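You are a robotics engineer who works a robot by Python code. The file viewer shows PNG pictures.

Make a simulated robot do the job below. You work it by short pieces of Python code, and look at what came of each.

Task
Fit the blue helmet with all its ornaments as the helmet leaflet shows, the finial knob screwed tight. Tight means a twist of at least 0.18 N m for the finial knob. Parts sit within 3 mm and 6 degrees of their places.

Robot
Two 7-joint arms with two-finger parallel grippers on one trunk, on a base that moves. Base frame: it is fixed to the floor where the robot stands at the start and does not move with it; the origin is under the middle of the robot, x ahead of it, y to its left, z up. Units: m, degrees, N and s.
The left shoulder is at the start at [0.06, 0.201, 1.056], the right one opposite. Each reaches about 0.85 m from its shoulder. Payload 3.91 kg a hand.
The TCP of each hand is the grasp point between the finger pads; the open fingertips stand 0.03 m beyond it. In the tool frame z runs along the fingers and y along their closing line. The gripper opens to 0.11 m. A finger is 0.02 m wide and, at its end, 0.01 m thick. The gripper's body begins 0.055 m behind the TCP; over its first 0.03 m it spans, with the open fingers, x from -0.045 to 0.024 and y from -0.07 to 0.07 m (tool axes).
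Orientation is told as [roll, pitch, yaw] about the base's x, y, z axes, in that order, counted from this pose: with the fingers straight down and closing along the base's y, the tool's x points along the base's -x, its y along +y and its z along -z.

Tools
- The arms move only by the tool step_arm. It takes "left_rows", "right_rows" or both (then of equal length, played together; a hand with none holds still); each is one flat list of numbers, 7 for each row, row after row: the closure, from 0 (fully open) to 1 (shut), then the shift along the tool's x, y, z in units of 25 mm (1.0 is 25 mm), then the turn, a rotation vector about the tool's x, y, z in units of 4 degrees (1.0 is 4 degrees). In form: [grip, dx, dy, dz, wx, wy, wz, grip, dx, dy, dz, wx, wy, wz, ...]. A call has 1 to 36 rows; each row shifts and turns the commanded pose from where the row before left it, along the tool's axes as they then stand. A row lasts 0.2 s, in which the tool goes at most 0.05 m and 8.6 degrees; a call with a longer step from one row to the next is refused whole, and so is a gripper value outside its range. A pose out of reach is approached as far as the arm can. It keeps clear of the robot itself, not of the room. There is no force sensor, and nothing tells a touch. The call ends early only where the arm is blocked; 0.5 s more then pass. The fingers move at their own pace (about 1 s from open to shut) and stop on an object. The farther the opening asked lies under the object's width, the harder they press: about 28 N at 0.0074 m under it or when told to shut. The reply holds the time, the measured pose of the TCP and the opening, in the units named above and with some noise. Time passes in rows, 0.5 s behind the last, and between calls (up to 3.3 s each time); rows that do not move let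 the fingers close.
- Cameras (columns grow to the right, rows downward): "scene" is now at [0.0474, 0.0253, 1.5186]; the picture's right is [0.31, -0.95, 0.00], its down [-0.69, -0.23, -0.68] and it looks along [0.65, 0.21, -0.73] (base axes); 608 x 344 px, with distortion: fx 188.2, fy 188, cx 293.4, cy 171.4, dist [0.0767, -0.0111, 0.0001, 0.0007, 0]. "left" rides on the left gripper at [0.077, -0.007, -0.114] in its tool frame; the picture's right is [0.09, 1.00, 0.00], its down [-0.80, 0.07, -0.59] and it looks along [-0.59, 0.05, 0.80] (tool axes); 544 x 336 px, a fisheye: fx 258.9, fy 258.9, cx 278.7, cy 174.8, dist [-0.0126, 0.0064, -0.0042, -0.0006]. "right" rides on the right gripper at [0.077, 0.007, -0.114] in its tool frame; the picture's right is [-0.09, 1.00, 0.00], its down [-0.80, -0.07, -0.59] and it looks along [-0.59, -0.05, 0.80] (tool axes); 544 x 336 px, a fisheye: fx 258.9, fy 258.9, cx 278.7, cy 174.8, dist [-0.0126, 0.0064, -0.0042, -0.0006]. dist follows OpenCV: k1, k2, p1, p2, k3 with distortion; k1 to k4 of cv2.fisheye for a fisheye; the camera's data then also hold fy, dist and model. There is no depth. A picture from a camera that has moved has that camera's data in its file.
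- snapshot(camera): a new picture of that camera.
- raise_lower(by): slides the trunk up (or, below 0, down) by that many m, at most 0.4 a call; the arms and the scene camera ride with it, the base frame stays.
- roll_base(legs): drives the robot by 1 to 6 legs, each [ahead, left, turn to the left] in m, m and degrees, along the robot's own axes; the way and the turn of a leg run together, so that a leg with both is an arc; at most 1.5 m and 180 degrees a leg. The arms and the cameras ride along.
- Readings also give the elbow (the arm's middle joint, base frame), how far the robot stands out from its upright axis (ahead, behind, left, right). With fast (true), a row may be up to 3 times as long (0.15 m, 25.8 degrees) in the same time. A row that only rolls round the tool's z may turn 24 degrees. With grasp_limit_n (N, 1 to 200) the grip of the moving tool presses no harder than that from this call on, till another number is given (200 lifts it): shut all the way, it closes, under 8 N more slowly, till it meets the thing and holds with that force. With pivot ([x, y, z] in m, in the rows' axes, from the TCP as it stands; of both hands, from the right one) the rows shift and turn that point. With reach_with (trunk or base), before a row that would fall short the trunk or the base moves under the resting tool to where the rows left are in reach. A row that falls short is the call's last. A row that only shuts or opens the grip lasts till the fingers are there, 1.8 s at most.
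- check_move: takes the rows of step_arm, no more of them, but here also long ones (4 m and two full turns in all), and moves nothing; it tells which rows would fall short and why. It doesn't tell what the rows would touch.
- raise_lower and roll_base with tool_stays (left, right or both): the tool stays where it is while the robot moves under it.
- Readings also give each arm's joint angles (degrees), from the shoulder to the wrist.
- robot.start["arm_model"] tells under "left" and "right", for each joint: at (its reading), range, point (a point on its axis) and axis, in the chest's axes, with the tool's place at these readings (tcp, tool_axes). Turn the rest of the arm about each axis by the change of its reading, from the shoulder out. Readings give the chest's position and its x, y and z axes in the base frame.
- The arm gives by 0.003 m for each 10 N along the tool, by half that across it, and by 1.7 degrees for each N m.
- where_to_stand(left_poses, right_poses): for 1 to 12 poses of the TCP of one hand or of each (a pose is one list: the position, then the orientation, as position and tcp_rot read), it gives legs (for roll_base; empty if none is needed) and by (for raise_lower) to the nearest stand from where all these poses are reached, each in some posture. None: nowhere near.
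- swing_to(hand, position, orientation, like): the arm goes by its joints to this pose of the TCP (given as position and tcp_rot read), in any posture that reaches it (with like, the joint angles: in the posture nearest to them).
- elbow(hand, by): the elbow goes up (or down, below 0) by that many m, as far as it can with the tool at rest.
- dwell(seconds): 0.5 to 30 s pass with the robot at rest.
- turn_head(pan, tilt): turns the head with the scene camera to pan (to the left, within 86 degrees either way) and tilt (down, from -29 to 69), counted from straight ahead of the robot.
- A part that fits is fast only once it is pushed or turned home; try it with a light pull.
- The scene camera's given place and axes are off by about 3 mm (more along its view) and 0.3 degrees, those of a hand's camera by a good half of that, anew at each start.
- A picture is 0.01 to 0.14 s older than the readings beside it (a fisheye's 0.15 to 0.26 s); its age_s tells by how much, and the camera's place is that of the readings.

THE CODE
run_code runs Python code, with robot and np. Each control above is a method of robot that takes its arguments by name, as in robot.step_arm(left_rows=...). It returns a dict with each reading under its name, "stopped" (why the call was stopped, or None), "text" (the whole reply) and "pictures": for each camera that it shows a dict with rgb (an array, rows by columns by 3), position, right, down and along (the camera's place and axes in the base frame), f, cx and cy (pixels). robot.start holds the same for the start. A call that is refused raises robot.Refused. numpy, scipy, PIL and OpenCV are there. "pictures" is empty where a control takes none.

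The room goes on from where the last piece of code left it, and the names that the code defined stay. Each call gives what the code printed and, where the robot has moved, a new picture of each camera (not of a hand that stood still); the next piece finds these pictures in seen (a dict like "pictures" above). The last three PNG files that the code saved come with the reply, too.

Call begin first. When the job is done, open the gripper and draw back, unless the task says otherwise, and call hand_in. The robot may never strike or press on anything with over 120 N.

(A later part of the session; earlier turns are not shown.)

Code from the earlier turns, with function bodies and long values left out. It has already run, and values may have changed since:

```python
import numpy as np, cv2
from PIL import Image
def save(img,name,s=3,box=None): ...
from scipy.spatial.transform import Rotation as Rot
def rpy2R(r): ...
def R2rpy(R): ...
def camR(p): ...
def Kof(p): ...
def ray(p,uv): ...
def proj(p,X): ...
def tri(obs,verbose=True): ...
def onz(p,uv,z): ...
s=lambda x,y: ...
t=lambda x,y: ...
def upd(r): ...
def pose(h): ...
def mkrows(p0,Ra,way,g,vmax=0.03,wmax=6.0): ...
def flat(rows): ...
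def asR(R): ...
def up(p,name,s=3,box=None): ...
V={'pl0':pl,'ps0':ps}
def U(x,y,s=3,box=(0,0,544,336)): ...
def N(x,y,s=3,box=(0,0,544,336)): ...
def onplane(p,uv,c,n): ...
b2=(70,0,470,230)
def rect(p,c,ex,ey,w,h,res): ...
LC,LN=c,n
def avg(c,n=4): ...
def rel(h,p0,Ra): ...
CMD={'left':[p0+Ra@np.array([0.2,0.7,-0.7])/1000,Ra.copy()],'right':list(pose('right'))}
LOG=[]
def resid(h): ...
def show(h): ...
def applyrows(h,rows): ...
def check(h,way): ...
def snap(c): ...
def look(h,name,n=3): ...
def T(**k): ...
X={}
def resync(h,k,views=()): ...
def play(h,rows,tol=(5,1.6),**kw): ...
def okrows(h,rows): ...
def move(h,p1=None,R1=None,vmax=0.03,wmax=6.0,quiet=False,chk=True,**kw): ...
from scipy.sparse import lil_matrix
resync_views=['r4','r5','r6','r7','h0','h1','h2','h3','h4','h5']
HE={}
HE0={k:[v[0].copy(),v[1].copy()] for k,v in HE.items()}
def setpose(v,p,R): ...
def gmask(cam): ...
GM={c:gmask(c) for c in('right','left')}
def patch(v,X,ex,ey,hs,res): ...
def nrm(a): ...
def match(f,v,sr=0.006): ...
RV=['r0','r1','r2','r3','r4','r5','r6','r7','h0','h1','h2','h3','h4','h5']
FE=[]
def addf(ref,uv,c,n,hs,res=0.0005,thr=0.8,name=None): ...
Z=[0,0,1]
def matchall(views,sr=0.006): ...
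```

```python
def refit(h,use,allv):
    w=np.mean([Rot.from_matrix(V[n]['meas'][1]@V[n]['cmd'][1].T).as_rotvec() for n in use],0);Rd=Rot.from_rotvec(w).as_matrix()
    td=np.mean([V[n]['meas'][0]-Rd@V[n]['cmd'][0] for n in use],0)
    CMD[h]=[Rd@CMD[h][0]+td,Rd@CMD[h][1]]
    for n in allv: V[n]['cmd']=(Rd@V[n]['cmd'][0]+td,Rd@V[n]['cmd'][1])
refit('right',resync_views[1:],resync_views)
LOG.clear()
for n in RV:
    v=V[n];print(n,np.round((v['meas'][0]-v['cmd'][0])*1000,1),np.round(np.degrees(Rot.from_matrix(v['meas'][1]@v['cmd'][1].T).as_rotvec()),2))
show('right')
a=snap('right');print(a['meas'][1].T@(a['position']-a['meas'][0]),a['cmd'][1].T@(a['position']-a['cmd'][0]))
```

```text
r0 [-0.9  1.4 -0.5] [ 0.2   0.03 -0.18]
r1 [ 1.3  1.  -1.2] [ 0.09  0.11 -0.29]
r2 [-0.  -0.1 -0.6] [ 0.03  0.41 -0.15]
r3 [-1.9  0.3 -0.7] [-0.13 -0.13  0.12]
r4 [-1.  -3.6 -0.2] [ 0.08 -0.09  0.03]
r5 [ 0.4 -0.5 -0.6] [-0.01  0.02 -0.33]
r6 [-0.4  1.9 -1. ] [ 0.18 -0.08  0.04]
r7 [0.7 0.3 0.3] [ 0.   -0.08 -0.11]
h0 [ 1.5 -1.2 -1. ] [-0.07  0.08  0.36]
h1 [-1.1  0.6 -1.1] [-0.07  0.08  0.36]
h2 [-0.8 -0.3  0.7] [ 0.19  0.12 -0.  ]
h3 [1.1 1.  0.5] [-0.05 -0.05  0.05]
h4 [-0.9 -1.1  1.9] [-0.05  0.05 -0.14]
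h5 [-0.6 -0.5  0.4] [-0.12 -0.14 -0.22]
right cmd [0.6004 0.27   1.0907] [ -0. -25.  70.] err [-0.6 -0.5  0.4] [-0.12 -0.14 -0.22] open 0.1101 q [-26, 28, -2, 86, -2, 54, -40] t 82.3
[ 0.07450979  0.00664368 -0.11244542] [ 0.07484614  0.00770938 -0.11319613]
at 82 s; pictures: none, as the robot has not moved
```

```python
_snap=snap
def snap(c):
    p=_snap(c); p['raw']=(p['position'].copy(),camR(p)); return p
for n in RV:
    v=V[n]; setpose(v,(v['cmd'][0]+v['meas'][0])/2,Rot.from_matrix([v['cmd'][1],v['meas'][1]]).mean().as_matrix())
HE['right'][0]=np.array([0.0765,0.007,-0.114]);HE0['right'][0]=HE['right'][0].copy()
MAN={}  # manual points: name -> {view:uv}
def man(name,s=4,box=b2,**k):
    MAN.setdefault(name,{}).update({n:np.array(U(*uv,s,box)) for n,uv in k.items()})
man('peg1',r0=(503,368),r1=(443,466),r2=(484,647),r3=(590,443),r4=(683,331),r6=(607,418),r7=(811,820),h0=(1020,378),h2=(1270,361),h3=(1299,601),h4=(1171,878))
man('peg2',r0=(657,529),r1=(653,697),r2=(683,842),r3=(588,656),r4=(520,468),r6=(1008,650),r7=(1037,590),h0=(1222,537),h2=(1410,610),h3=(1464,806))
man('gold',r0=(515,504),r1=(456,662),r2=(486,805),r3=(487,552),r4=(529,374),r6=(695,655),r7=(1045,749),h0=(1082,524),h2=(1266,522),h3=(1334,772))
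man('red',r0=(598,389),r1=(571,499),r2=(610,671),r3=(657,505),r6=(811,426),r7=(848,673),h2=(1374,427),h3=(1405,638))
man('silver',r0=(857,493),r1=(928,646),r2=(966,790),r3=(824,750),r6=(1323,517),r7=(960,412),h0=(1376,483),h1=(1505,240))
man('spot1',r1=(272,387),r2=(320,591),r3=(532,358),r4=(725,259),h0=(819,328),h3=(1099,501),h4=(1076,641),h5=(1263,842))
man('spot3',r0=(966,667),r1=(1074,874),r4=(386,784),r6=(1575,747),h0=(1475,635))
man('knobtip',r0=(703,319),r1=(716,402),r2=(749,578),r4=(758,413),r6=(983,272),h2=(1510,391),h3=(1523,569))
man('plumetip',r2=(467,181),r7=(439,526),h3=(1460,201),h4=(1588,623))
man('tube',h0=(467,225),h3=(768,325),h4=(756,287),h5=(995,436))
def fproj(v,pos,M,Xs):
    c=(Xs-pos)@M;r=np.hypot(c[:,0],c[:,1]); t=np.arctan2(r,c[:,2]); k=v['dist']
    s=t*(1+k[0]*t**2+k[1]*t**4+k[2]*t**6+k[3]*t**8)/np.maximum(r,1e-12)
    return np.c_[v['f']*c[:,0]*s+v['cx'],v['fy']*c[:,1]*s+v['cy']]
def BA(views,sc=(1.0,0.25),sm=(1.0,0.25),verbose=True):
    pts=[];
    for f in FE:
        o={n:uv for n,uv in f['obs'].items() if n in views}
        if len(o)>=2: pts.append((f,o,0.25))
    for k,o in MAN.items():
        o={n:uv for n,uv in o.items() if n in views}
        if len(o)>=2: pts.append((k,o,0.45))
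    X0=np.array([tri([(V[n],uv) for n,uv in o.items()],False) for _,o,_ in pts])
    cams=sorted(set(V[n]['cam'] for n in views));nc=len(cams);nv=len(views)
    idx={n:[(i,o[n],s) for i,(_,o,s) in enumerate(pts) if n in o] for n in views}
    I={n:(np.array([a[0] for a in l],int),np.array([a[1] for a in l]).reshape(-1,2),np.array([a[2] for a in l])) for n,l in idx.items()}
    def unpack(x):
        he={c:(HE0[c][0]+x[6*i:6*i+3]/1000,Rot.from_rotvec(np.radians(x[6*i+3:6*i+6])).as_matrix()@HE0[c][1]) for i,c in enumerate(cams)}
        d=x[6*nc:6*nc+6*nv].reshape(-1,6)
        T={n:(V[n]['meas'][0]+d[i,:3]/1000,Rot.from_rotvec(np.radians(d[i,3:])).as_matrix()@V[n]['meas'][1]) for i,n in enumerate(views)}
        return he,d,T,X0+x[6*nc+6*nv:].reshape(-1,3)/1000
    dc=np.array([np.r_[(V[n]['cmd'][0]-V[n]['meas'][0])*1000,np.degrees(Rot.from_matrix(V[n]['cmd'][1]@V[n]['meas'][1].T).as_rotvec())] for n in views])
    wc=np.array([[0.0 if V[n].get('nocmd') else 1.0] for n in views])
    def fun(x,raw=False):
        he,d,T,Xs=unpack(x);out=[]
        for n in views:
            v=V[n];t,Rc=he[v['cam']];p,R=T[n];i,uv,s=I[n]
            e=(fproj(v,p+R@t,R@Rc,Xs[i])-uv)
            if raw: out.append(e);continue
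            e=e/s[:,None];q=np.linalg.norm(e,axis=1)+1e-9
            out.append((e*(np.sqrt(4*np.log1p(q*q/4))/q)[:,None]).ravel())
        if raw: return out
        out.append((d/np.repeat(sm,3)).ravel());out.append((wc*(d-dc)/np.repeat(sc,3)).ravel())
        out.append(x[:6*nc]/np.tile(np.repeat([1.8,0.2],3),nc))
        return np.concatenate(out)
    x0=np.zeros(6*nc+6*nv+X0.size)
    m=len(fun(x0));Sp=lil_matrix((m,len(x0)),dtype=int);row=0
    for k,n in enumerate(views):
        ci=cams.index(V[n]['cam'])
        for i in I[n][0]:
            Sp[row:row+2,6*ci:6*ci+6]=1;Sp[row:row+2,6*nc+6*k:6*nc+6*k+6]=1;Sp[row:row+2,6*nc+6*nv+3*i:6*nc+6*nv+3*i+3]=1;row+=2
    for rep in range(2):
        for j in range(6*nv): Sp[row,6*nc+j]=1;row+=1
    for j in range(6*nc): Sp[row,j]=1;row+=1
    from scipy.optimize._numdiff import approx_derivative,group_columns
    g=group_columns(Sp);x=x0
    for it in range(25):
        J=approx_derivative(fun,x,method='2-point',abs_step=1e-4,sparsity=(Sp,g)).toarray();r=fun(x)
        H=J.T@J;dx=-np.linalg.solve(H+1e-4*np.eye(len(x)),J.T@r);x=x+dx
        if np.abs(dx[:6*nc+6*nv]).max()<2e-3:break
    C=np.sqrt(np.diag(np.linalg.inv(H+1e-6*np.eye(len(x)))))
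    he,d,T,Xs=unpack(x)
    for c in cams: HE[c]=list(he[c])
    for n in views: setpose(V[n],*T[n])
    for (k,o,s),Xp in zip(pts,Xs):
        if isinstance(k,str): X[k]=Xp
        else: k['Xba']=Xp
    E=fun(x,True)
    if verbose:
        print('it',it,'HE',np.round(x[:6*nc],2),'sd',np.round(C[:6*nc],2))
        for k,n in enumerate(views): print(n,len(E[k]),'med',np.round(np.median(np.linalg.norm(E[k],axis=1)),2) if len(E[k]) else None,'-meas',np.round(d[k],2),'-cmd',np.round(d[k]-dc[k],2))
        print('rms vs meas',np.round(d.std(0),2),'vs cmd',np.round((d-dc).std(0),2))
V['r4']['nocmd']=True
matchall(RV,0.008)
BA(RV,sc=(2,0.5),sm=(2,0.5),verbose=False)
for f in FE:
    f['thr']=0.65
matchall(RV,0.004)
BA(RV,sc=(2,0.5),sm=(2,0.5))
print({k:np.round(v,4) for k,v in X.items() if k in MAN})
print([round(f['Xba'][2],4) for f in FE if 'Xba' in f])
```

```text
it 24 HE [-0.92  0.39  0.31 -0.01 -0.02 -0.06] sd [0.92 0.86 1.52 0.12 0.13 0.14]
r0 16 med 0.15 -meas [ 0.06 -0.6   0.02 -0.07  0.06  0.06] -cmd [-0.84  0.8  -0.48  0.12  0.09 -0.13]
r1 19 med 0.09 -meas [-0.96 -0.31  0.01 -0.02 -0.12  0.07] -cmd [ 0.34  0.69 -1.19  0.06 -0.   -0.22]
r2 19 med 0.08 -meas [-0.32 -0.08  0.3  -0.03 -0.17  0.01] -cmd [-0.32 -0.18 -0.3   0.    0.24 -0.14]
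r3 18 med 0.1 -meas [ 0.73  0.22  0.71  0.07 -0.04  0.1 ] -cmd [-1.17  0.52  0.01 -0.06 -0.17  0.22]
r4 8 med 0.18 -meas [ 0.96 -0.03 -0.82  0.08 -0.09  0.3 ] -cmd [ 0.   -3.61 -1.    0.16 -0.18  0.33]
r5 10 med 0.05 -meas [ 0.34  0.11  0.78 -0.08  0.08  0.06] -cmd [ 0.79 -0.4   0.19 -0.09  0.1  -0.27]
r6 7 med 0.2 -meas [ 0.79 -1.13  0.48  0.03  0.01  0.01] -cmd [ 0.4   0.74 -0.53  0.21 -0.07  0.04]
r7 11 med 0.09 -meas [-0.66 -0.86 -0.98 -0.15 -0.02 -0.03] -cmd [ 0.05 -0.56 -0.72 -0.14 -0.1  -0.13]
h0 22 med 0.09 -meas [-0.43  1.36  0.36 -0.04 -0.03 -0.19] -cmd [ 1.12  0.13 -0.62 -0.12  0.05  0.17]
h1 1 med 100.06 -meas [ 0.51 -0.31  0.6   0.03 -0.04 -0.19] -cmd [-0.59  0.27 -0.54 -0.05  0.04  0.16]
h2 15 med 0.11 -meas [-0.13  0.54  0.14 -0.09 -0.02  0.09] -cmd [-0.89  0.21  0.83  0.1   0.1   0.09]
h3 15 med 0.22 -meas [-0.64 -0.52  0.07  0.05  0.02  0.02] -cmd [ 0.46  0.43  0.55  0.   -0.02  0.06]
h4 16 med 0.08 -meas [ 0.5  -0.03 -0.56 -0.11  0.05  0.11] -cmd [-0.42 -1.12  1.3  -0.16  0.09 -0.03]
h5 2 med 1.47 -meas [ 0.45  0.37  0.02  0.06 -0.05  0.15] -cmd [-0.19 -0.17  0.46 -0.06 -0.19 -0.07]
rms vs meas [0.59 0.6  0.52 0.07 0.07 0.12] vs cmd [0.64 1.09 0.7  0.11 0.12 0.17]
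{'gold': array([0.6717, 0.113 , 0.8027]), 'red': array([0.7418, 0.0802, 0.8025]), 'silver': array([0.4666, 0.0319, 0.9992]), 'peg1': array([0.7532, 0.1361, 0.7993]), 'peg2': array([0.6663, 0.0424, 0.799 ]), 'knobtip': array([0.7739, 0.0268, 0.8261]), 'spot1': array([0.7929, 0.2363, 0.7812]), 'spot3': array([ 0.606 , -0.1075,  0.7803]), 'plumetip': array([0.8354, 0.1342, 0.971 ]), 'tube': array([0.7404, 0.3832, 0.9151])}
[np.float64(0.7812), np.float64(0.7814), np.float64(0.7812), np.float64(0.7813), np.float64(0.7102), np.float64(0.7108), np.float64(0.7812), np.float64(0.676), np.float64(0.7807), np.float64(0.7812), np.float64(0.7075), np.float64(0.6934), np.float64(0.781), np.float64(0.7813), np.float64(0.7809), np.float64(0.7814), np.float64(0.7808), np.float64(0.7809), np.float64(0.7804), np.float64(0.7805), np.float64(0.7783), np.float64(0.7784), np.float64(0.8016), np.float64(0.8001), np.float64(0.7968), np.float64(0.7925), np.float64(0.7936), np.float64(0.9096), np.float64(0.8879), np.float64(0.8864), np.float64(0.8097)]
at 82 s; pictures: none, as the robot has not moved
```

```python
from scipy.optimize._numdiff import approx_derivative,group_columns
def BA(views,sc=(1.0,0.25),sm=(1.0,0.25),verbose=True,pv=None):
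    pts=[];
    for f in FE:
        o={n:uv for n,uv in f.get('obs',{}).items() if n in views}
        if len(o)>=2: pts.append((f,o,0.2))
    for k,o in MAN.items():
        o={n:uv for n,uv in o.items() if n in views}
        if len(o)>=2: pts.append((k,o,0.45))
    X0=np.array([tri([(V[n],uv) for n,uv in o.items()],False) if isinstance(k,str) else k['X'] for k,o,_ in pts])
    cams=sorted(set(V[n]['cam'] for n in views));nc=len(cams);nv=len(views)
    idx={n:[(i,o[n],s) for i,(_,o,s) in enumerate(pts) if n in o] for n in views}
    I={n:(np.array([a[0] for a in l],int),np.array([a[1] for a in l]).reshape(-1,2),np.array([a[2] for a in l])) for n,l in idx.items()}
    W={n:np.ones(len(I[n][0])) for n in views}
    def unpack(x):
        he={c:(HE0[c][0]+x[6*i:6*i+3]/1000,Rot.from_rotvec(np.radians(x[6*i+3:6*i+6])).as_matrix()@HE0[c][1]) for i,c in enumerate(cams)}
        d=x[6*nc:6*nc+6*nv].reshape(-1,6)
        T={n:(V[n]['meas'][0]+d[i,:3]/1000,Rot.from_rotvec(np.radians(d[i,3:])).as_matrix()@V[n]['meas'][1]) for i,n in enumerate(views)}
        return he,d,T,X0+x[6*nc+6*nv:].reshape(-1,3)/1000
    dc=np.array([np.r_[(V[n]['cmd'][0]-V[n]['meas'][0])*1000,np.degrees(Rot.from_matrix(V[n]['cmd'][1]@V[n]['meas'][1].T).as_rotvec())] for n in views])
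    wc=np.array([[0.0 if V[n].get('nocmd') else 1.0] for n in views])
    def fun(x,raw=False):
        he,d,T,Xs=unpack(x);out=[]
        for n in views:
            v=V[n];t,Rc=he[v['cam']];p,R=T[n];i,uv,s=I[n]
            e=(fproj(v,p+R@t,R@Rc,Xs[i])-uv)
            out.append(e if raw else (e*(W[n]/s)[:,None]).ravel())
        if raw: return out
        out.append((d/np.repeat(sm,3)).ravel());out.append((wc*(d-dc)/np.repeat(sc,3)).ravel())
        out.append(x[:6*nc]/np.tile(np.repeat([1.8,0.2],3),nc));out.append(x[6*nc+6*nv:]/20)
        return np.concatenate(out)
    x=np.zeros(6*nc+6*nv+X0.size)
    m=len(fun(x));Sp=lil_matrix((m,len(x)),dtype=int);row=0
    for k,n in enumerate(views):
        ci=cams.index(V[n]['cam'])
        for i in I[n][0]:
            Sp[row:row+2,6*ci:6*ci+6]=1;Sp[row:row+2,6*nc+6*k:6*nc+6*k+6]=1;Sp[row:row+2,6*nc+6*nv+3*i:6*nc+6*nv+3*i+3]=1;row+=2
    for rep in range(2):
        for j in range(6*nv): Sp[row,6*nc+j]=1;row+=1
    for j in range(6*nc): Sp[row,j]=1;row+=1
    for j in range(X0.size): Sp[row,6*nc+6*nv+j]=1;row+=1
    g=group_columns(Sp)
    for it in range(14):
        cs=max(2,16/1.5**it)
        for n,e in zip(views,fun(x,True)): W[n]=1/np.sqrt(1+(np.linalg.norm(e,axis=1)/I[n][2]/cs)**2)
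        J=approx_derivative(fun,x,method='2-point',abs_step=1e-4,sparsity=(Sp,g));r=fun(x)
        H=(J.T@J).toarray();dx=-np.linalg.solve(H,J.T@r);x=x+dx
    C=np.sqrt(np.diag(np.linalg.inv(H)))
    he,d,T,Xs=unpack(x)
    for c in cams: HE[c]=list(he[c])
    for n in views: setpose(V[n],*T[n])
    for (k,o,s),Xp in zip(pts,Xs):
        if isinstance(k,str): X[k]=Xp
        else: k['Xba']=Xp
    E=fun(x,True)
    if verbose:
        print('HE',np.round(x[:6*nc],2),'sd',np.round(C[:6*nc],2))
        for k,n in enumerate(views):
            if pv is None or n in pv: print(n,len(E[k]),'med',np.round(np.median(np.linalg.norm(E[k],axis=1)),2) if len(E[k]) else None,'-meas',np.round(d[k],2),'-cmd',np.round(d[k]-dc[k],2))
        ok=wc[:,0]>0
        print('rms vs meas',np.round(d[ok].std(0),2),'vs cmd',np.round((d-dc)[ok].std(0),2))
HE['right']=[HE0['right'][0].copy(),HE0['right'][1].copy()]
for n in RV:
    v=V[n]; setpose(v,*v['meas'])
for f in FE: f['thr']=0.75
matchall(RV,0.008)
BA(RV,sc=(3,0.7),sm=(3,0.7),verbose=False)
for f in FE: f['thr']=0.65
matchall(RV,0.004)
BA(RV,sc=(3,0.7),sm=(3,0.7))
print({k:np.round(v,4).tolist() for k,v in X.items() if k in MAN})
print(np.round([f['Xba'][2] for f in FE if len(f['obs'])>1],4))
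```

```text
HE [-0.93  0.47  0.48 -0.   -0.01 -0.04] sd [1.   0.96 1.47 0.13 0.14 0.15]
r0 21 med 0.06 -meas [ 0.38 -0.58 -0.22 -0.09  0.1   0.04] -cmd [-0.52  0.82 -0.72  0.1   0.13 -0.14]
r1 19 med 0.09 -meas [-0.97 -0.59 -0.27 -0.01 -0.13  0.1 ] -cmd [ 0.33  0.41 -1.47  0.08 -0.02 -0.19]
r2 21 med 0.07 -meas [-0.11 -0.3   0.11 -0.04 -0.14  0.05] -cmd [-0.11 -0.4  -0.49 -0.01  0.26 -0.11]
r3 19 med 0.09 -meas [ 0.49  0.26  0.65  0.04 -0.07  0.09] -cmd [-1.41  0.56 -0.05 -0.09 -0.2   0.21]
r4 10 med 0.13 -meas [ 1.3  -0.18 -1.25  0.14  0.02  0.3 ] -cmd [ 0.34 -3.76 -1.43  0.22 -0.07  0.32]
r5 10 med 0.04 -meas [ 0.59 -0.11  0.59 -0.07  0.15  0.07] -cmd [ 1.04 -0.61 -0.01 -0.08  0.17 -0.26]
r6 15 med 0.12 -meas [ 0.92 -1.38  0.68  0.01  0.02  0.03] -cmd [ 0.54  0.48 -0.32  0.19 -0.06  0.06]
r7 11 med 0.08 -meas [-0.88 -1.02 -1.06 -0.18 -0.05 -0.02] -cmd [-0.18 -0.71 -0.8  -0.17 -0.13 -0.13]
h0 24 med 0.1 -meas [-0.58  1.3   0.06 -0.07 -0.07 -0.18] -cmd [ 0.97  0.07 -0.93 -0.14  0.01  0.18]
h1 9 med 0.06 -meas [ 0.79  1.21  0.97 -0.05 -0.22 -0.26] -cmd [-0.31  1.79 -0.17 -0.12 -0.14  0.1 ]
h2 17 med 0.13 -meas [ 0.01  0.43  0.03 -0.11 -0.01  0.09] -cmd [-0.76  0.09  0.72  0.08  0.11  0.09]
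h3 15 med 0.14 -meas [-0.63 -0.61  0.08  0.03  0.03  0.01] -cmd [ 0.48  0.34  0.56 -0.02 -0.02  0.05]
h4 19 med 0.04 -meas [ 0.12 -0.19 -0.74 -0.14 -0.01  0.13] -cmd [-0.79 -1.27  1.12 -0.19  0.04 -0.01]
h5 20 med 0.04 -meas [ 0.11  0.31  0.86 -0.01  0.07  0.18] -cmd [-0.52 -0.23  1.3  -0.13 -0.07 -0.04]
rms vs meas [0.6  0.76 0.59 0.06 0.1  0.12] vs cmd [0.7  0.75 0.8  0.11 0.13 0.14]
{'gold': [0.6717, 0.1127, 0.8026], 'red': [0.7418, 0.0799, 0.8025], 'silver': [0.6905, -0.0538, 0.7974], 'peg1': [0.7532, 0.1358, 0.7992], 'peg2': [0.6663, 0.0422, 0.799], 'knobtip': [0.7738, 0.0265, 0.8261], 'spot1': [0.7927, 0.236, 0.7809], 'spot3': [0.606, -0.1076, 0.7806], 'plumetip': [0.8353, 0.1339, 0.9708], 'tube': [0.7333, 0.3804, 0.9237]}
[0.7809 0.781  0.7808 0.781  0.7816 0.7816 0.7811 0.7807 0.7809 0.7809
 0.7814 0.7815 0.7807 0.781  0.7807 0.781  0.7807 0.7807 0.7803 0.7803
 0.7803 0.7803 0.8018 0.8003 0.7967 0.7927 0.7938 0.8611 0.8902 0.8874
 0.8143]
at 82 s; pictures: none, as the robot has not moved
```

```python
BA(RV,sc=(0.8,0.18),sm=(0.7,0.13),verbose=False)
print('hornL');X['sHL']=T(h0=(369,819),h1=(592,435),h4=(137,688),h5=(344,688))
print('hornR');X['sHR']=T(h0=(561,818),h1=(829,408),h2=(527,389),h4=(234,846),h5=(419,846))
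print('crest');X['sC']=T(h0=(465,867),h1=(720,477),h4=(152,798),h5=(337,787))
print('wingR');X['sWR']=T(h0=(856,623),h2=(948,390),h3=(1122,866))
print('wingL');X['sWL']=T(h0=(141,660),h3=(277,728),h4=(159,402),h5=(418,486))
print('tube');X['sT']=T(h0=(467,225),h3=(768,325),h4=(756,287),h5=(995,436))
print('stud');X['stud']=T(h3=(678,453),h5=(696,345))
print('studbase');X['studb']=T(h3=(688,535),h5=(706,452),h4=(403,455))
from PIL import ImageDraw
def tiles(ims,name,cols=None,labels=None):
    cols=cols or len(ims);h=max(i.shape[0] for i in ims);w=max(i.shape[1] for i in ims);rows=-(-len(ims)//cols)
    out=np.zeros((rows*(h+4),cols*(w+4),3),np.uint8)
    for k,im in enumerate(ims):
        im=np.ascontiguousarray(im)
        if labels: cv2.putText(im,str(labels[k]),(4,18),cv2.FONT_HERSHEY_SIMPLEX,0.6,(255,255,255),2)
        out[(k//cols)*(h+4):(k//cols)*(h+4)+im.shape[0],(k%cols)*(w+4):(k%cols)*(w+4)+im.shape[1]]=im
    Image.fromarray(out).save(name)
def axes(yaw):
    a=np.radians(yaw);return np.array([np.cos(a),np.sin(a),0]),np.array([-np.sin(a),np.cos(a),0])
def top(v,c,yaw,w,h,res,grid=0.005):
    f,l=axes(yaw); im=rect(v,c,-l,-f,w,h,res).copy()
    if grid:
        for x in np.arange(-int(w/2/grid),int(w/2/grid)+1):
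            for y in np.arange(-int(h/2/grid),int(h/2/grid)+1):
                cv2.circle(im,(int(round((x*grid+w/2)/res)),int(round((y*grid+h/2)/res))),2 if (x or y) else 3,(0,255,255) if (x or y) else (255,0,0),-1)
    return im
ims=[];lb=[]
for k,vs in [('sHL',['h0','h1','h4','h5']),('sHR',['h0','h1','h2','h4']),('sC',['h0','h1','h4','h5'])]:
    for n in vs: ims.append(top(V[n],X[k],12,0.04,0.03,0.0001));lb.append(k+' '+n)
tiles(ims,'a.png',4,lb)
```

```text
hornL
[0.504  0.3662 0.9212] [[1.2, 0.3], [0.6, 0.2], [0.1, -1.7], [-1.0, -0.2]]
hornR
[0.5144 0.309  0.9206] [[1.7, 0.4], [-0.2, -0.7], [0.8, 0.4], [-1.5, -2.8], [-0.4, 1.0]]
crest
[0.4951 0.3343 0.9198] [[0.8, 0.3], [0.3, -0.3], [-0.6, -1.4], [-0.0, 0.6]]
wingR
[0.5891 0.2238 0.9026] [[0.3, 0.3], [-0.7, 0.1], [0.4, -0.6]]
wingL
[0.54   0.4714 0.902 ] [[-0.0, -1.1], [-1.1, -0.2], [-0.0, 0.8], [0.0, 0.5]]
tube
[0.7335 0.3811 0.923 ] [[0.3, 0.0], [-0.2, -0.2], [0.0, -0.1], [-0.2, 0.1]]
stud
[0.619  0.359  1.0156] [[0.1, -0.5], [-0.3, 0.3]]
studbase
[0.6188 0.3592 0.9803] [[-0.1, -0.1], [0.1, 0.0], [-0.1, 0.1]]
at 82 s; pictures: a.png
```

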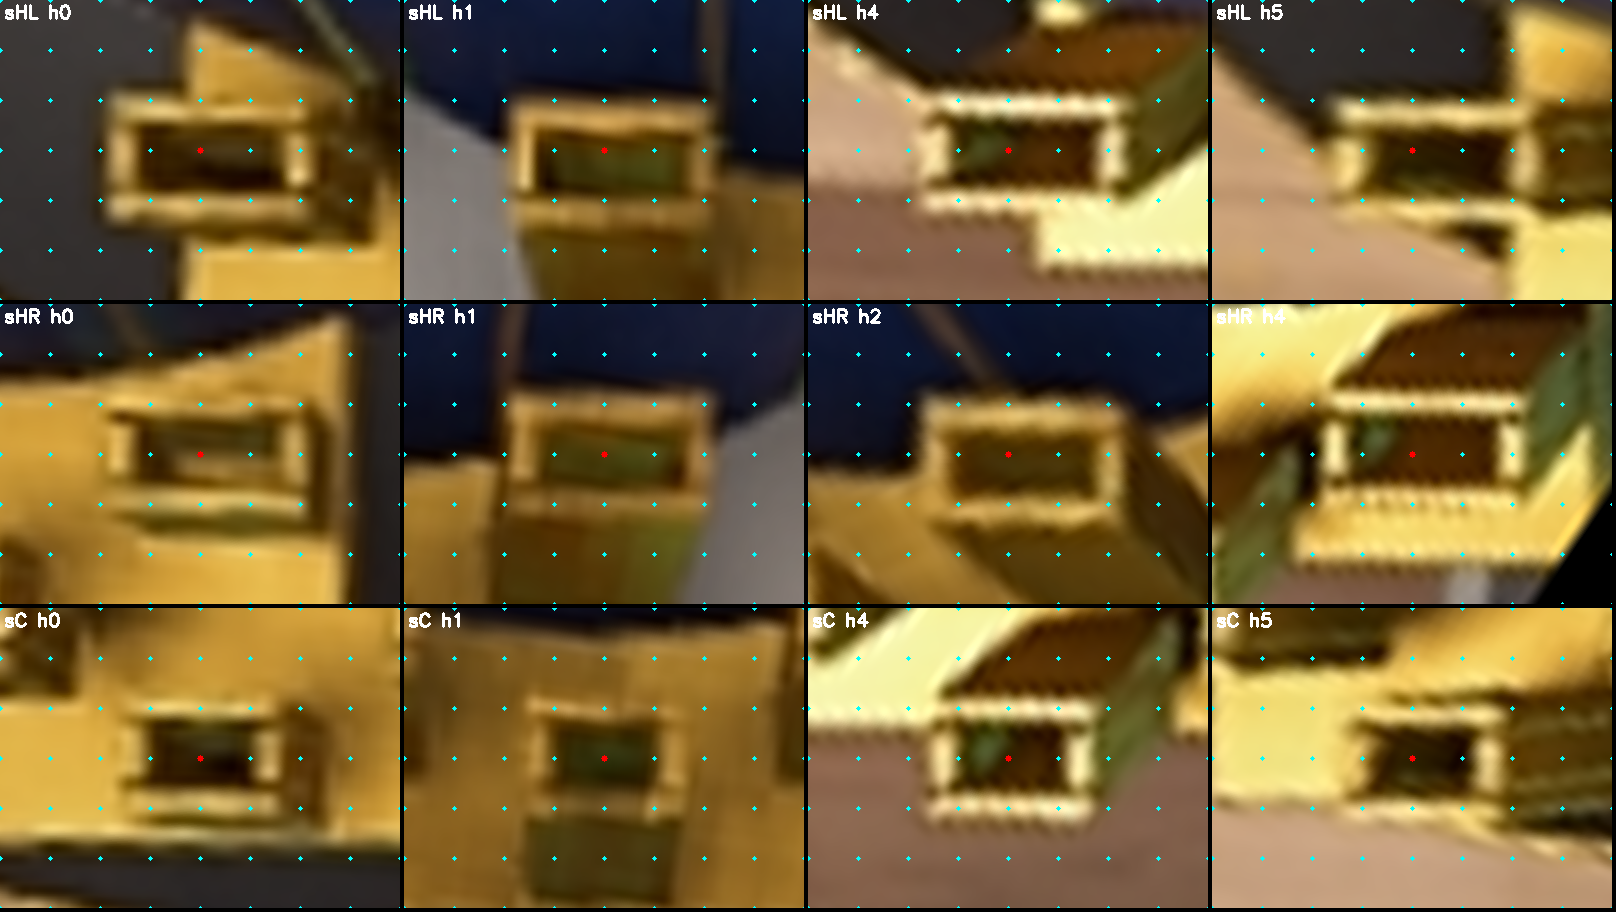

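```python
ims=[];lb=[]
for k,vs in [('gold',['r1','r6']),('red',['r6','r7']),('silver',['r1','r6'])]:
    for n in vs: ims.append(top(V[n],X[k],0,0.08,0.08,0.00016,0.005));lb.append(k+' '+n)
tiles(ims,'a.png',3,lb)
def side(v,c,w,h,res,yaw=None,grid=0.005):
    c=np.array(c,float)
    if yaw is None:
        d=c-v['position'];yaw=np.degrees(np.arctan2(d[1],d[0]))
    f,l=axes(yaw); im=rect(v,c,-l,[0,0,-1],w,h,res).copy()
    if grid:
        for x in np.arange(-int(w/2/grid),int(w/2/grid)+1):
            for y in np.arange(-int(h/2/grid),int(h/2/grid)+1):
                cv2.circle(im,(int(round((x*grid+w/2)/res)),int(round((y*grid+h/2)/res))),1 if (x or y) else 3,(0,255,255) if (x or y) else (255,0,0),-1)
    return im
kc=np.r_[X['knobtip'][:2],0.81]
tiles([side(V['r6'],kc,0.05,0.07,0.00012),side(V['r4'],kc,0.05,0.07,0.00012),side(V['h5'],[0.619,0.359,1.0],0.04,0.07,0.00012),side(V['h3'],[0.619,0.359,1.0],0.04,0.07,0.00012)],'b.png')
ims=[];lb=[]
for k,yw,vs in [('sWR',11+35,['h0','h2','h3']),('sWL',11-35,['h0','h3','h4']),('sT',11,['h3','h4','h5'])]:
    for n in vs: ims.append(top(V[n],X[k],yw,0.05,0.03,0.0001));lb.append(k+' '+n)
tiles(ims,'c.png',3,lb)
```

```text
at 82 s; pictures: a.png, b.png, c.png
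```

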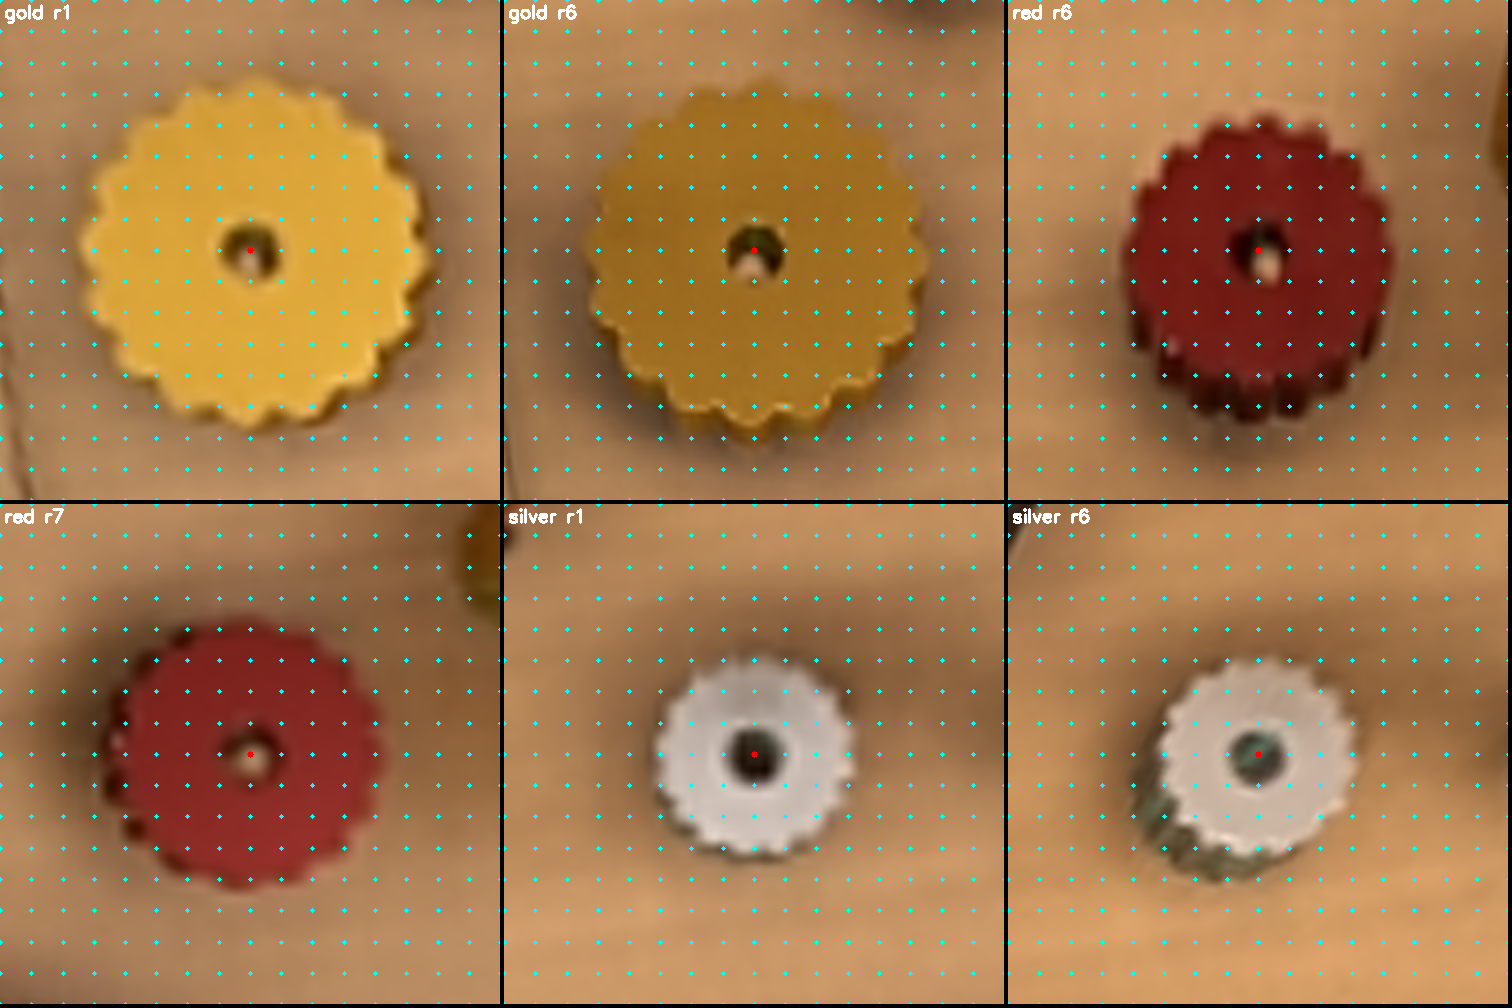

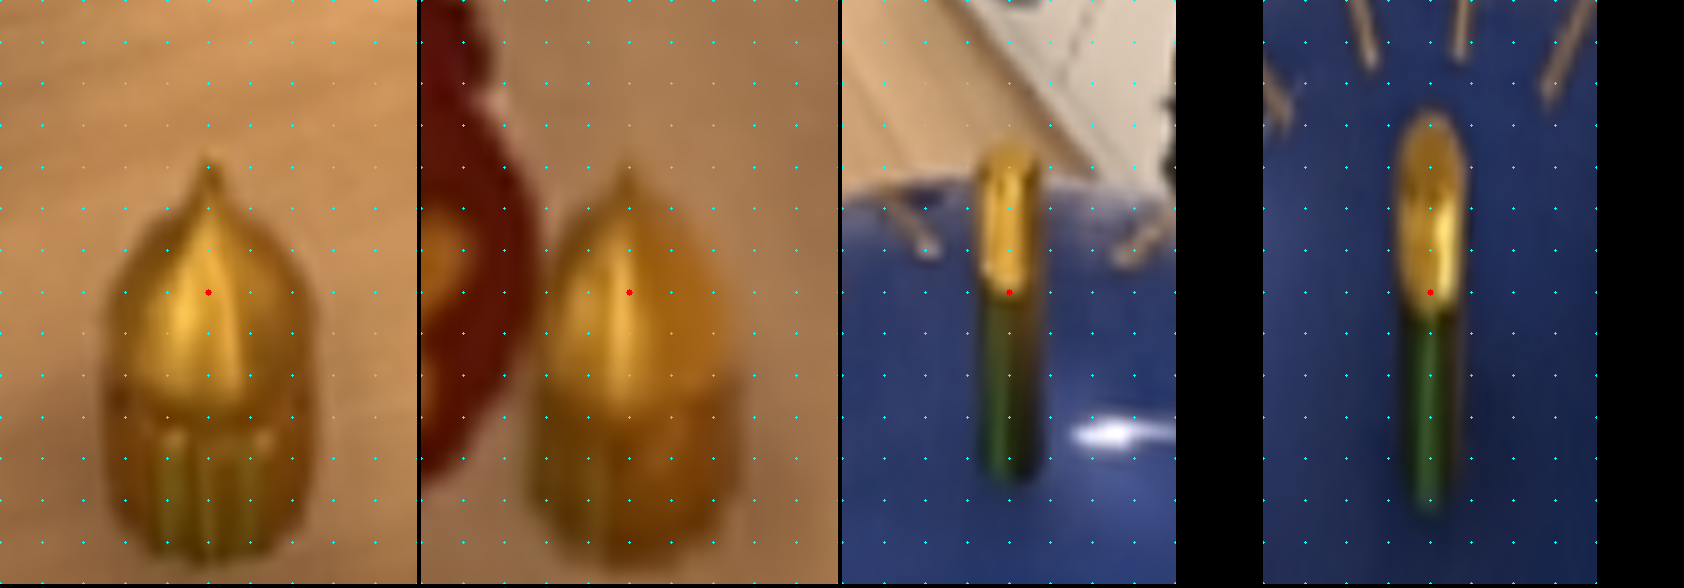

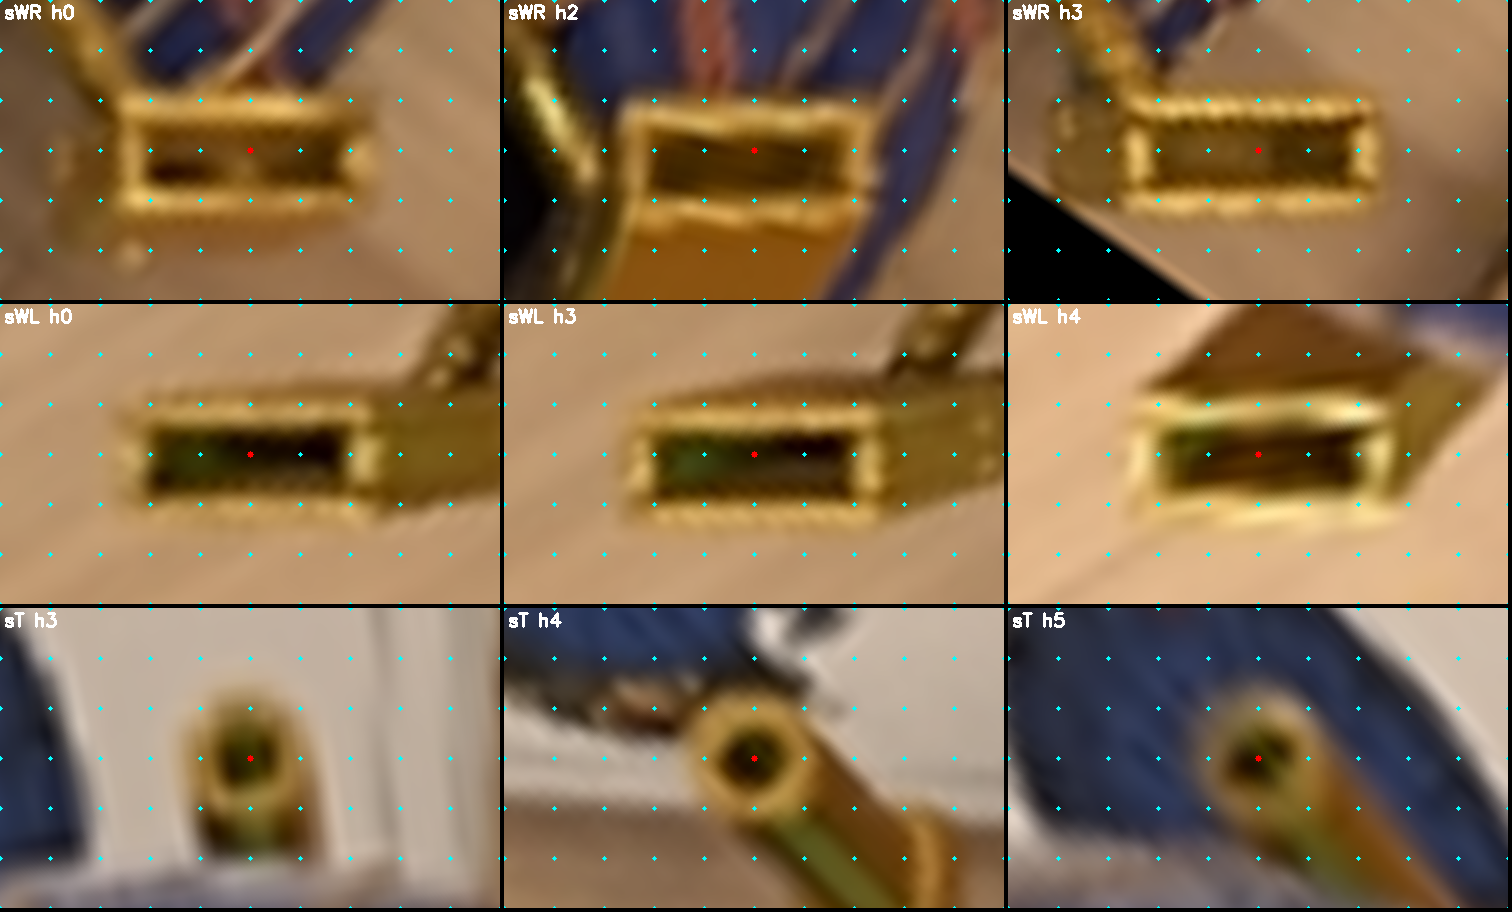

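```python
move('right',[0.56,0.12,1.10],[0,0,10])
move('left',[0.46,0.62,1.15],[0,-10,0])
r=upd(robot.roll_base(legs=[[0.06,0,0]]));print(r['text'])
upd(robot.dwell(seconds=0.5))
for h in('left','right'): CMD[h]=list(pose(h))
LOG.clear()
def resync(h,k=None):
    ii=[i for i,l in enumerate(LOG) if l[0]==h]
    if k: ii=ii[-k:]
    E=[LOG[i] for i in ii]
    w=np.mean([l[4] for l in E],0);Rd=Rot.from_rotvec(np.radians(w)).as_matrix()
    td=np.mean([l[1]+l[3]/1000-Rd@l[1] for l in E],0)
    old=CMD[h][0].copy();CMD[h]=[Rd@CMD[h][0]+td,Rd@CMD[h][1]]
    for i in ii:
        l=LOG[i];pm=l[1]+l[3]/1000;pc=Rd@l[1]+td;LOG[i]=(h,pc,Rd@l[2],(pm-pc)*1000,l[4]-w)
    print('resync',h,len(E),np.round((CMD[h][0]-old)*1000,2),np.round(w,2),'sd',np.round(np.std([LOG[i][3] for i in ii],0),2),np.round(np.std([LOG[i][4] for i in ii],0),2))
```

```text
right cmd [0.56 0.12 1.1 ] [ 0. -0. 10.] err [ 0.7 -3.1  0.8] [-0.06 -0.21 -0.  ] open 0.1101 q [-36, 20, -23, 89, -12, 77, 14] t 85.0
left cmd [0.46 0.62 1.15] [ -0. -10.   0.] err [-2.7 -0.4 -0.3] [ 0.2  -0.2  -0.06] open 0.11 q [0, 2, -8, 89, -17, 76, -15] t 86.1
clock: 87.4
left_position: [0.5188, 0.6285, 1.1485]
left_tcp_rot: [0.1, -10.0, 0.1]
left_opening: 0.11
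left_joint angles: [-0.2, 2.1, -8.3, 89.2, -17.1, 76.3, -15.3]
left_elbow: [0.1777, 0.5455, 1.3733]
right_position: [0.6205, 0.1268, 1.1003]
right_tcp_rot: [-0.1, -0.1, 10.0]
right_opening: 0.1101
right_joint angles: [-35.5, 20.7, -23.4, 88.9, -11.9, 76.7, 14.1]
right_elbow: [0.3408, 0.0025, 1.3733]
trunk travel left (down, up): [-0.5, 0.09]
robot x, y, heading: [0.1507, 0.222, 7.8]
stands out: [0.498, 0.287, 0.425, 0.307]
chest position: [0.1539, 0.2218, 1.0565]
chest axes: [[0.9907, 0.1363, -0.0022], [-0.1363, 0.9907, -0.0005], [0.0021, 0.0008, 1.0]]
head pan, tilt: [18.2, 46.9]
at 88 s; pictures: scene, right, left
```

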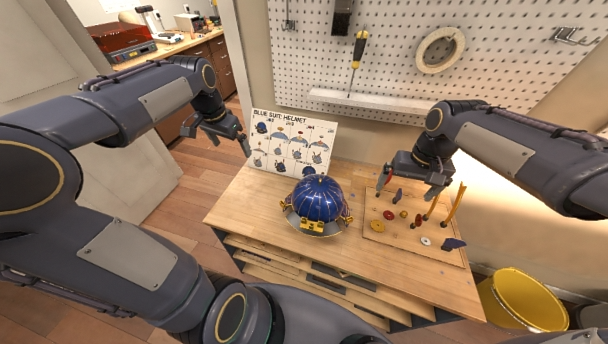

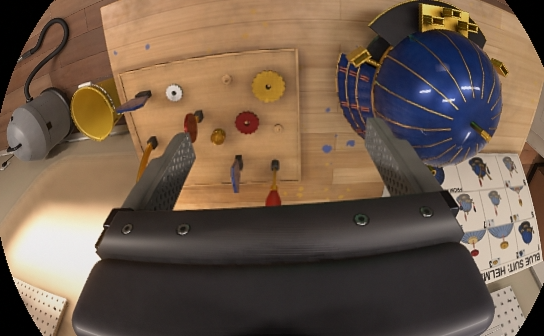

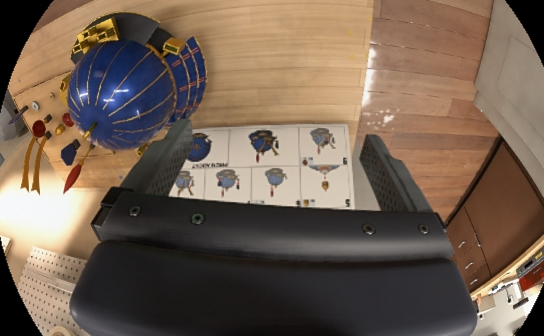

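```python
look('right','r8')
look('left','l0')
move('left',[0.50,0.42,1.06],[0,-10,-10]); look('left','l1')
move('left',[0.56,0.42,1.13],[0,-10,-25]); look('left','l2')
move('left',[0.66,0.40,1.11],[0,-10,-60]); look('left','l3')
move('left',[0.58,0.53,1.10],[0,-40,-70])
move('left',[0.585,0.51,1.05],[0,-65,-76]); look('left','l4')
up(V['l1'],'a.png',4,b2);up(V['l3'],'b.png',4,b2);up(V['l4'],'c.png',4,b2)
```

```text
left cmd [0.5  0.42 1.06] [ -0. -10. -10.] err [-1.2  1.7 -1.7] [ 0.16 -0.23  0.04] open 0.11 q [-15, 5, 6, 116, -24, 59, 14] t 91.0
left cmd [0.56 0.42 1.13] [ -0. -10. -25.] err [-1.  -0.3 -2.2] [-0.09  0.26 -0.03] open 0.11 q [-14, 11, 8, 95, -19, 72, -6] t 92.7
left cmd [0.66 0.4  1.11] [  0. -10. -60.] err [ 1.6  1.1 -3.5] [ 0.09  0.05 -0.2 ] open 0.11 q [-9, 31, 13, 73, -19, 78, -44] t 94.8
left cmd [0.58 0.53 1.1 ] [ -0. -40. -70.] err [-1.5  0.4 -0.8] [ 0.03 -0.07 -0.04] open 0.11 q [28, 15, 18, 90, 17, 72, -96] t 97.0
left cmd [0.585 0.51  1.05 ] [ -0. -65. -76.] err [-0.1 -0.3 -2.5] [ 0.17 -0.26  0.23] open 0.11 q [40, 28, 22, 93, 36, 74, -119] t 99.0
at 100 s; pictures: scene, left, a.png, b.png, c.png
```

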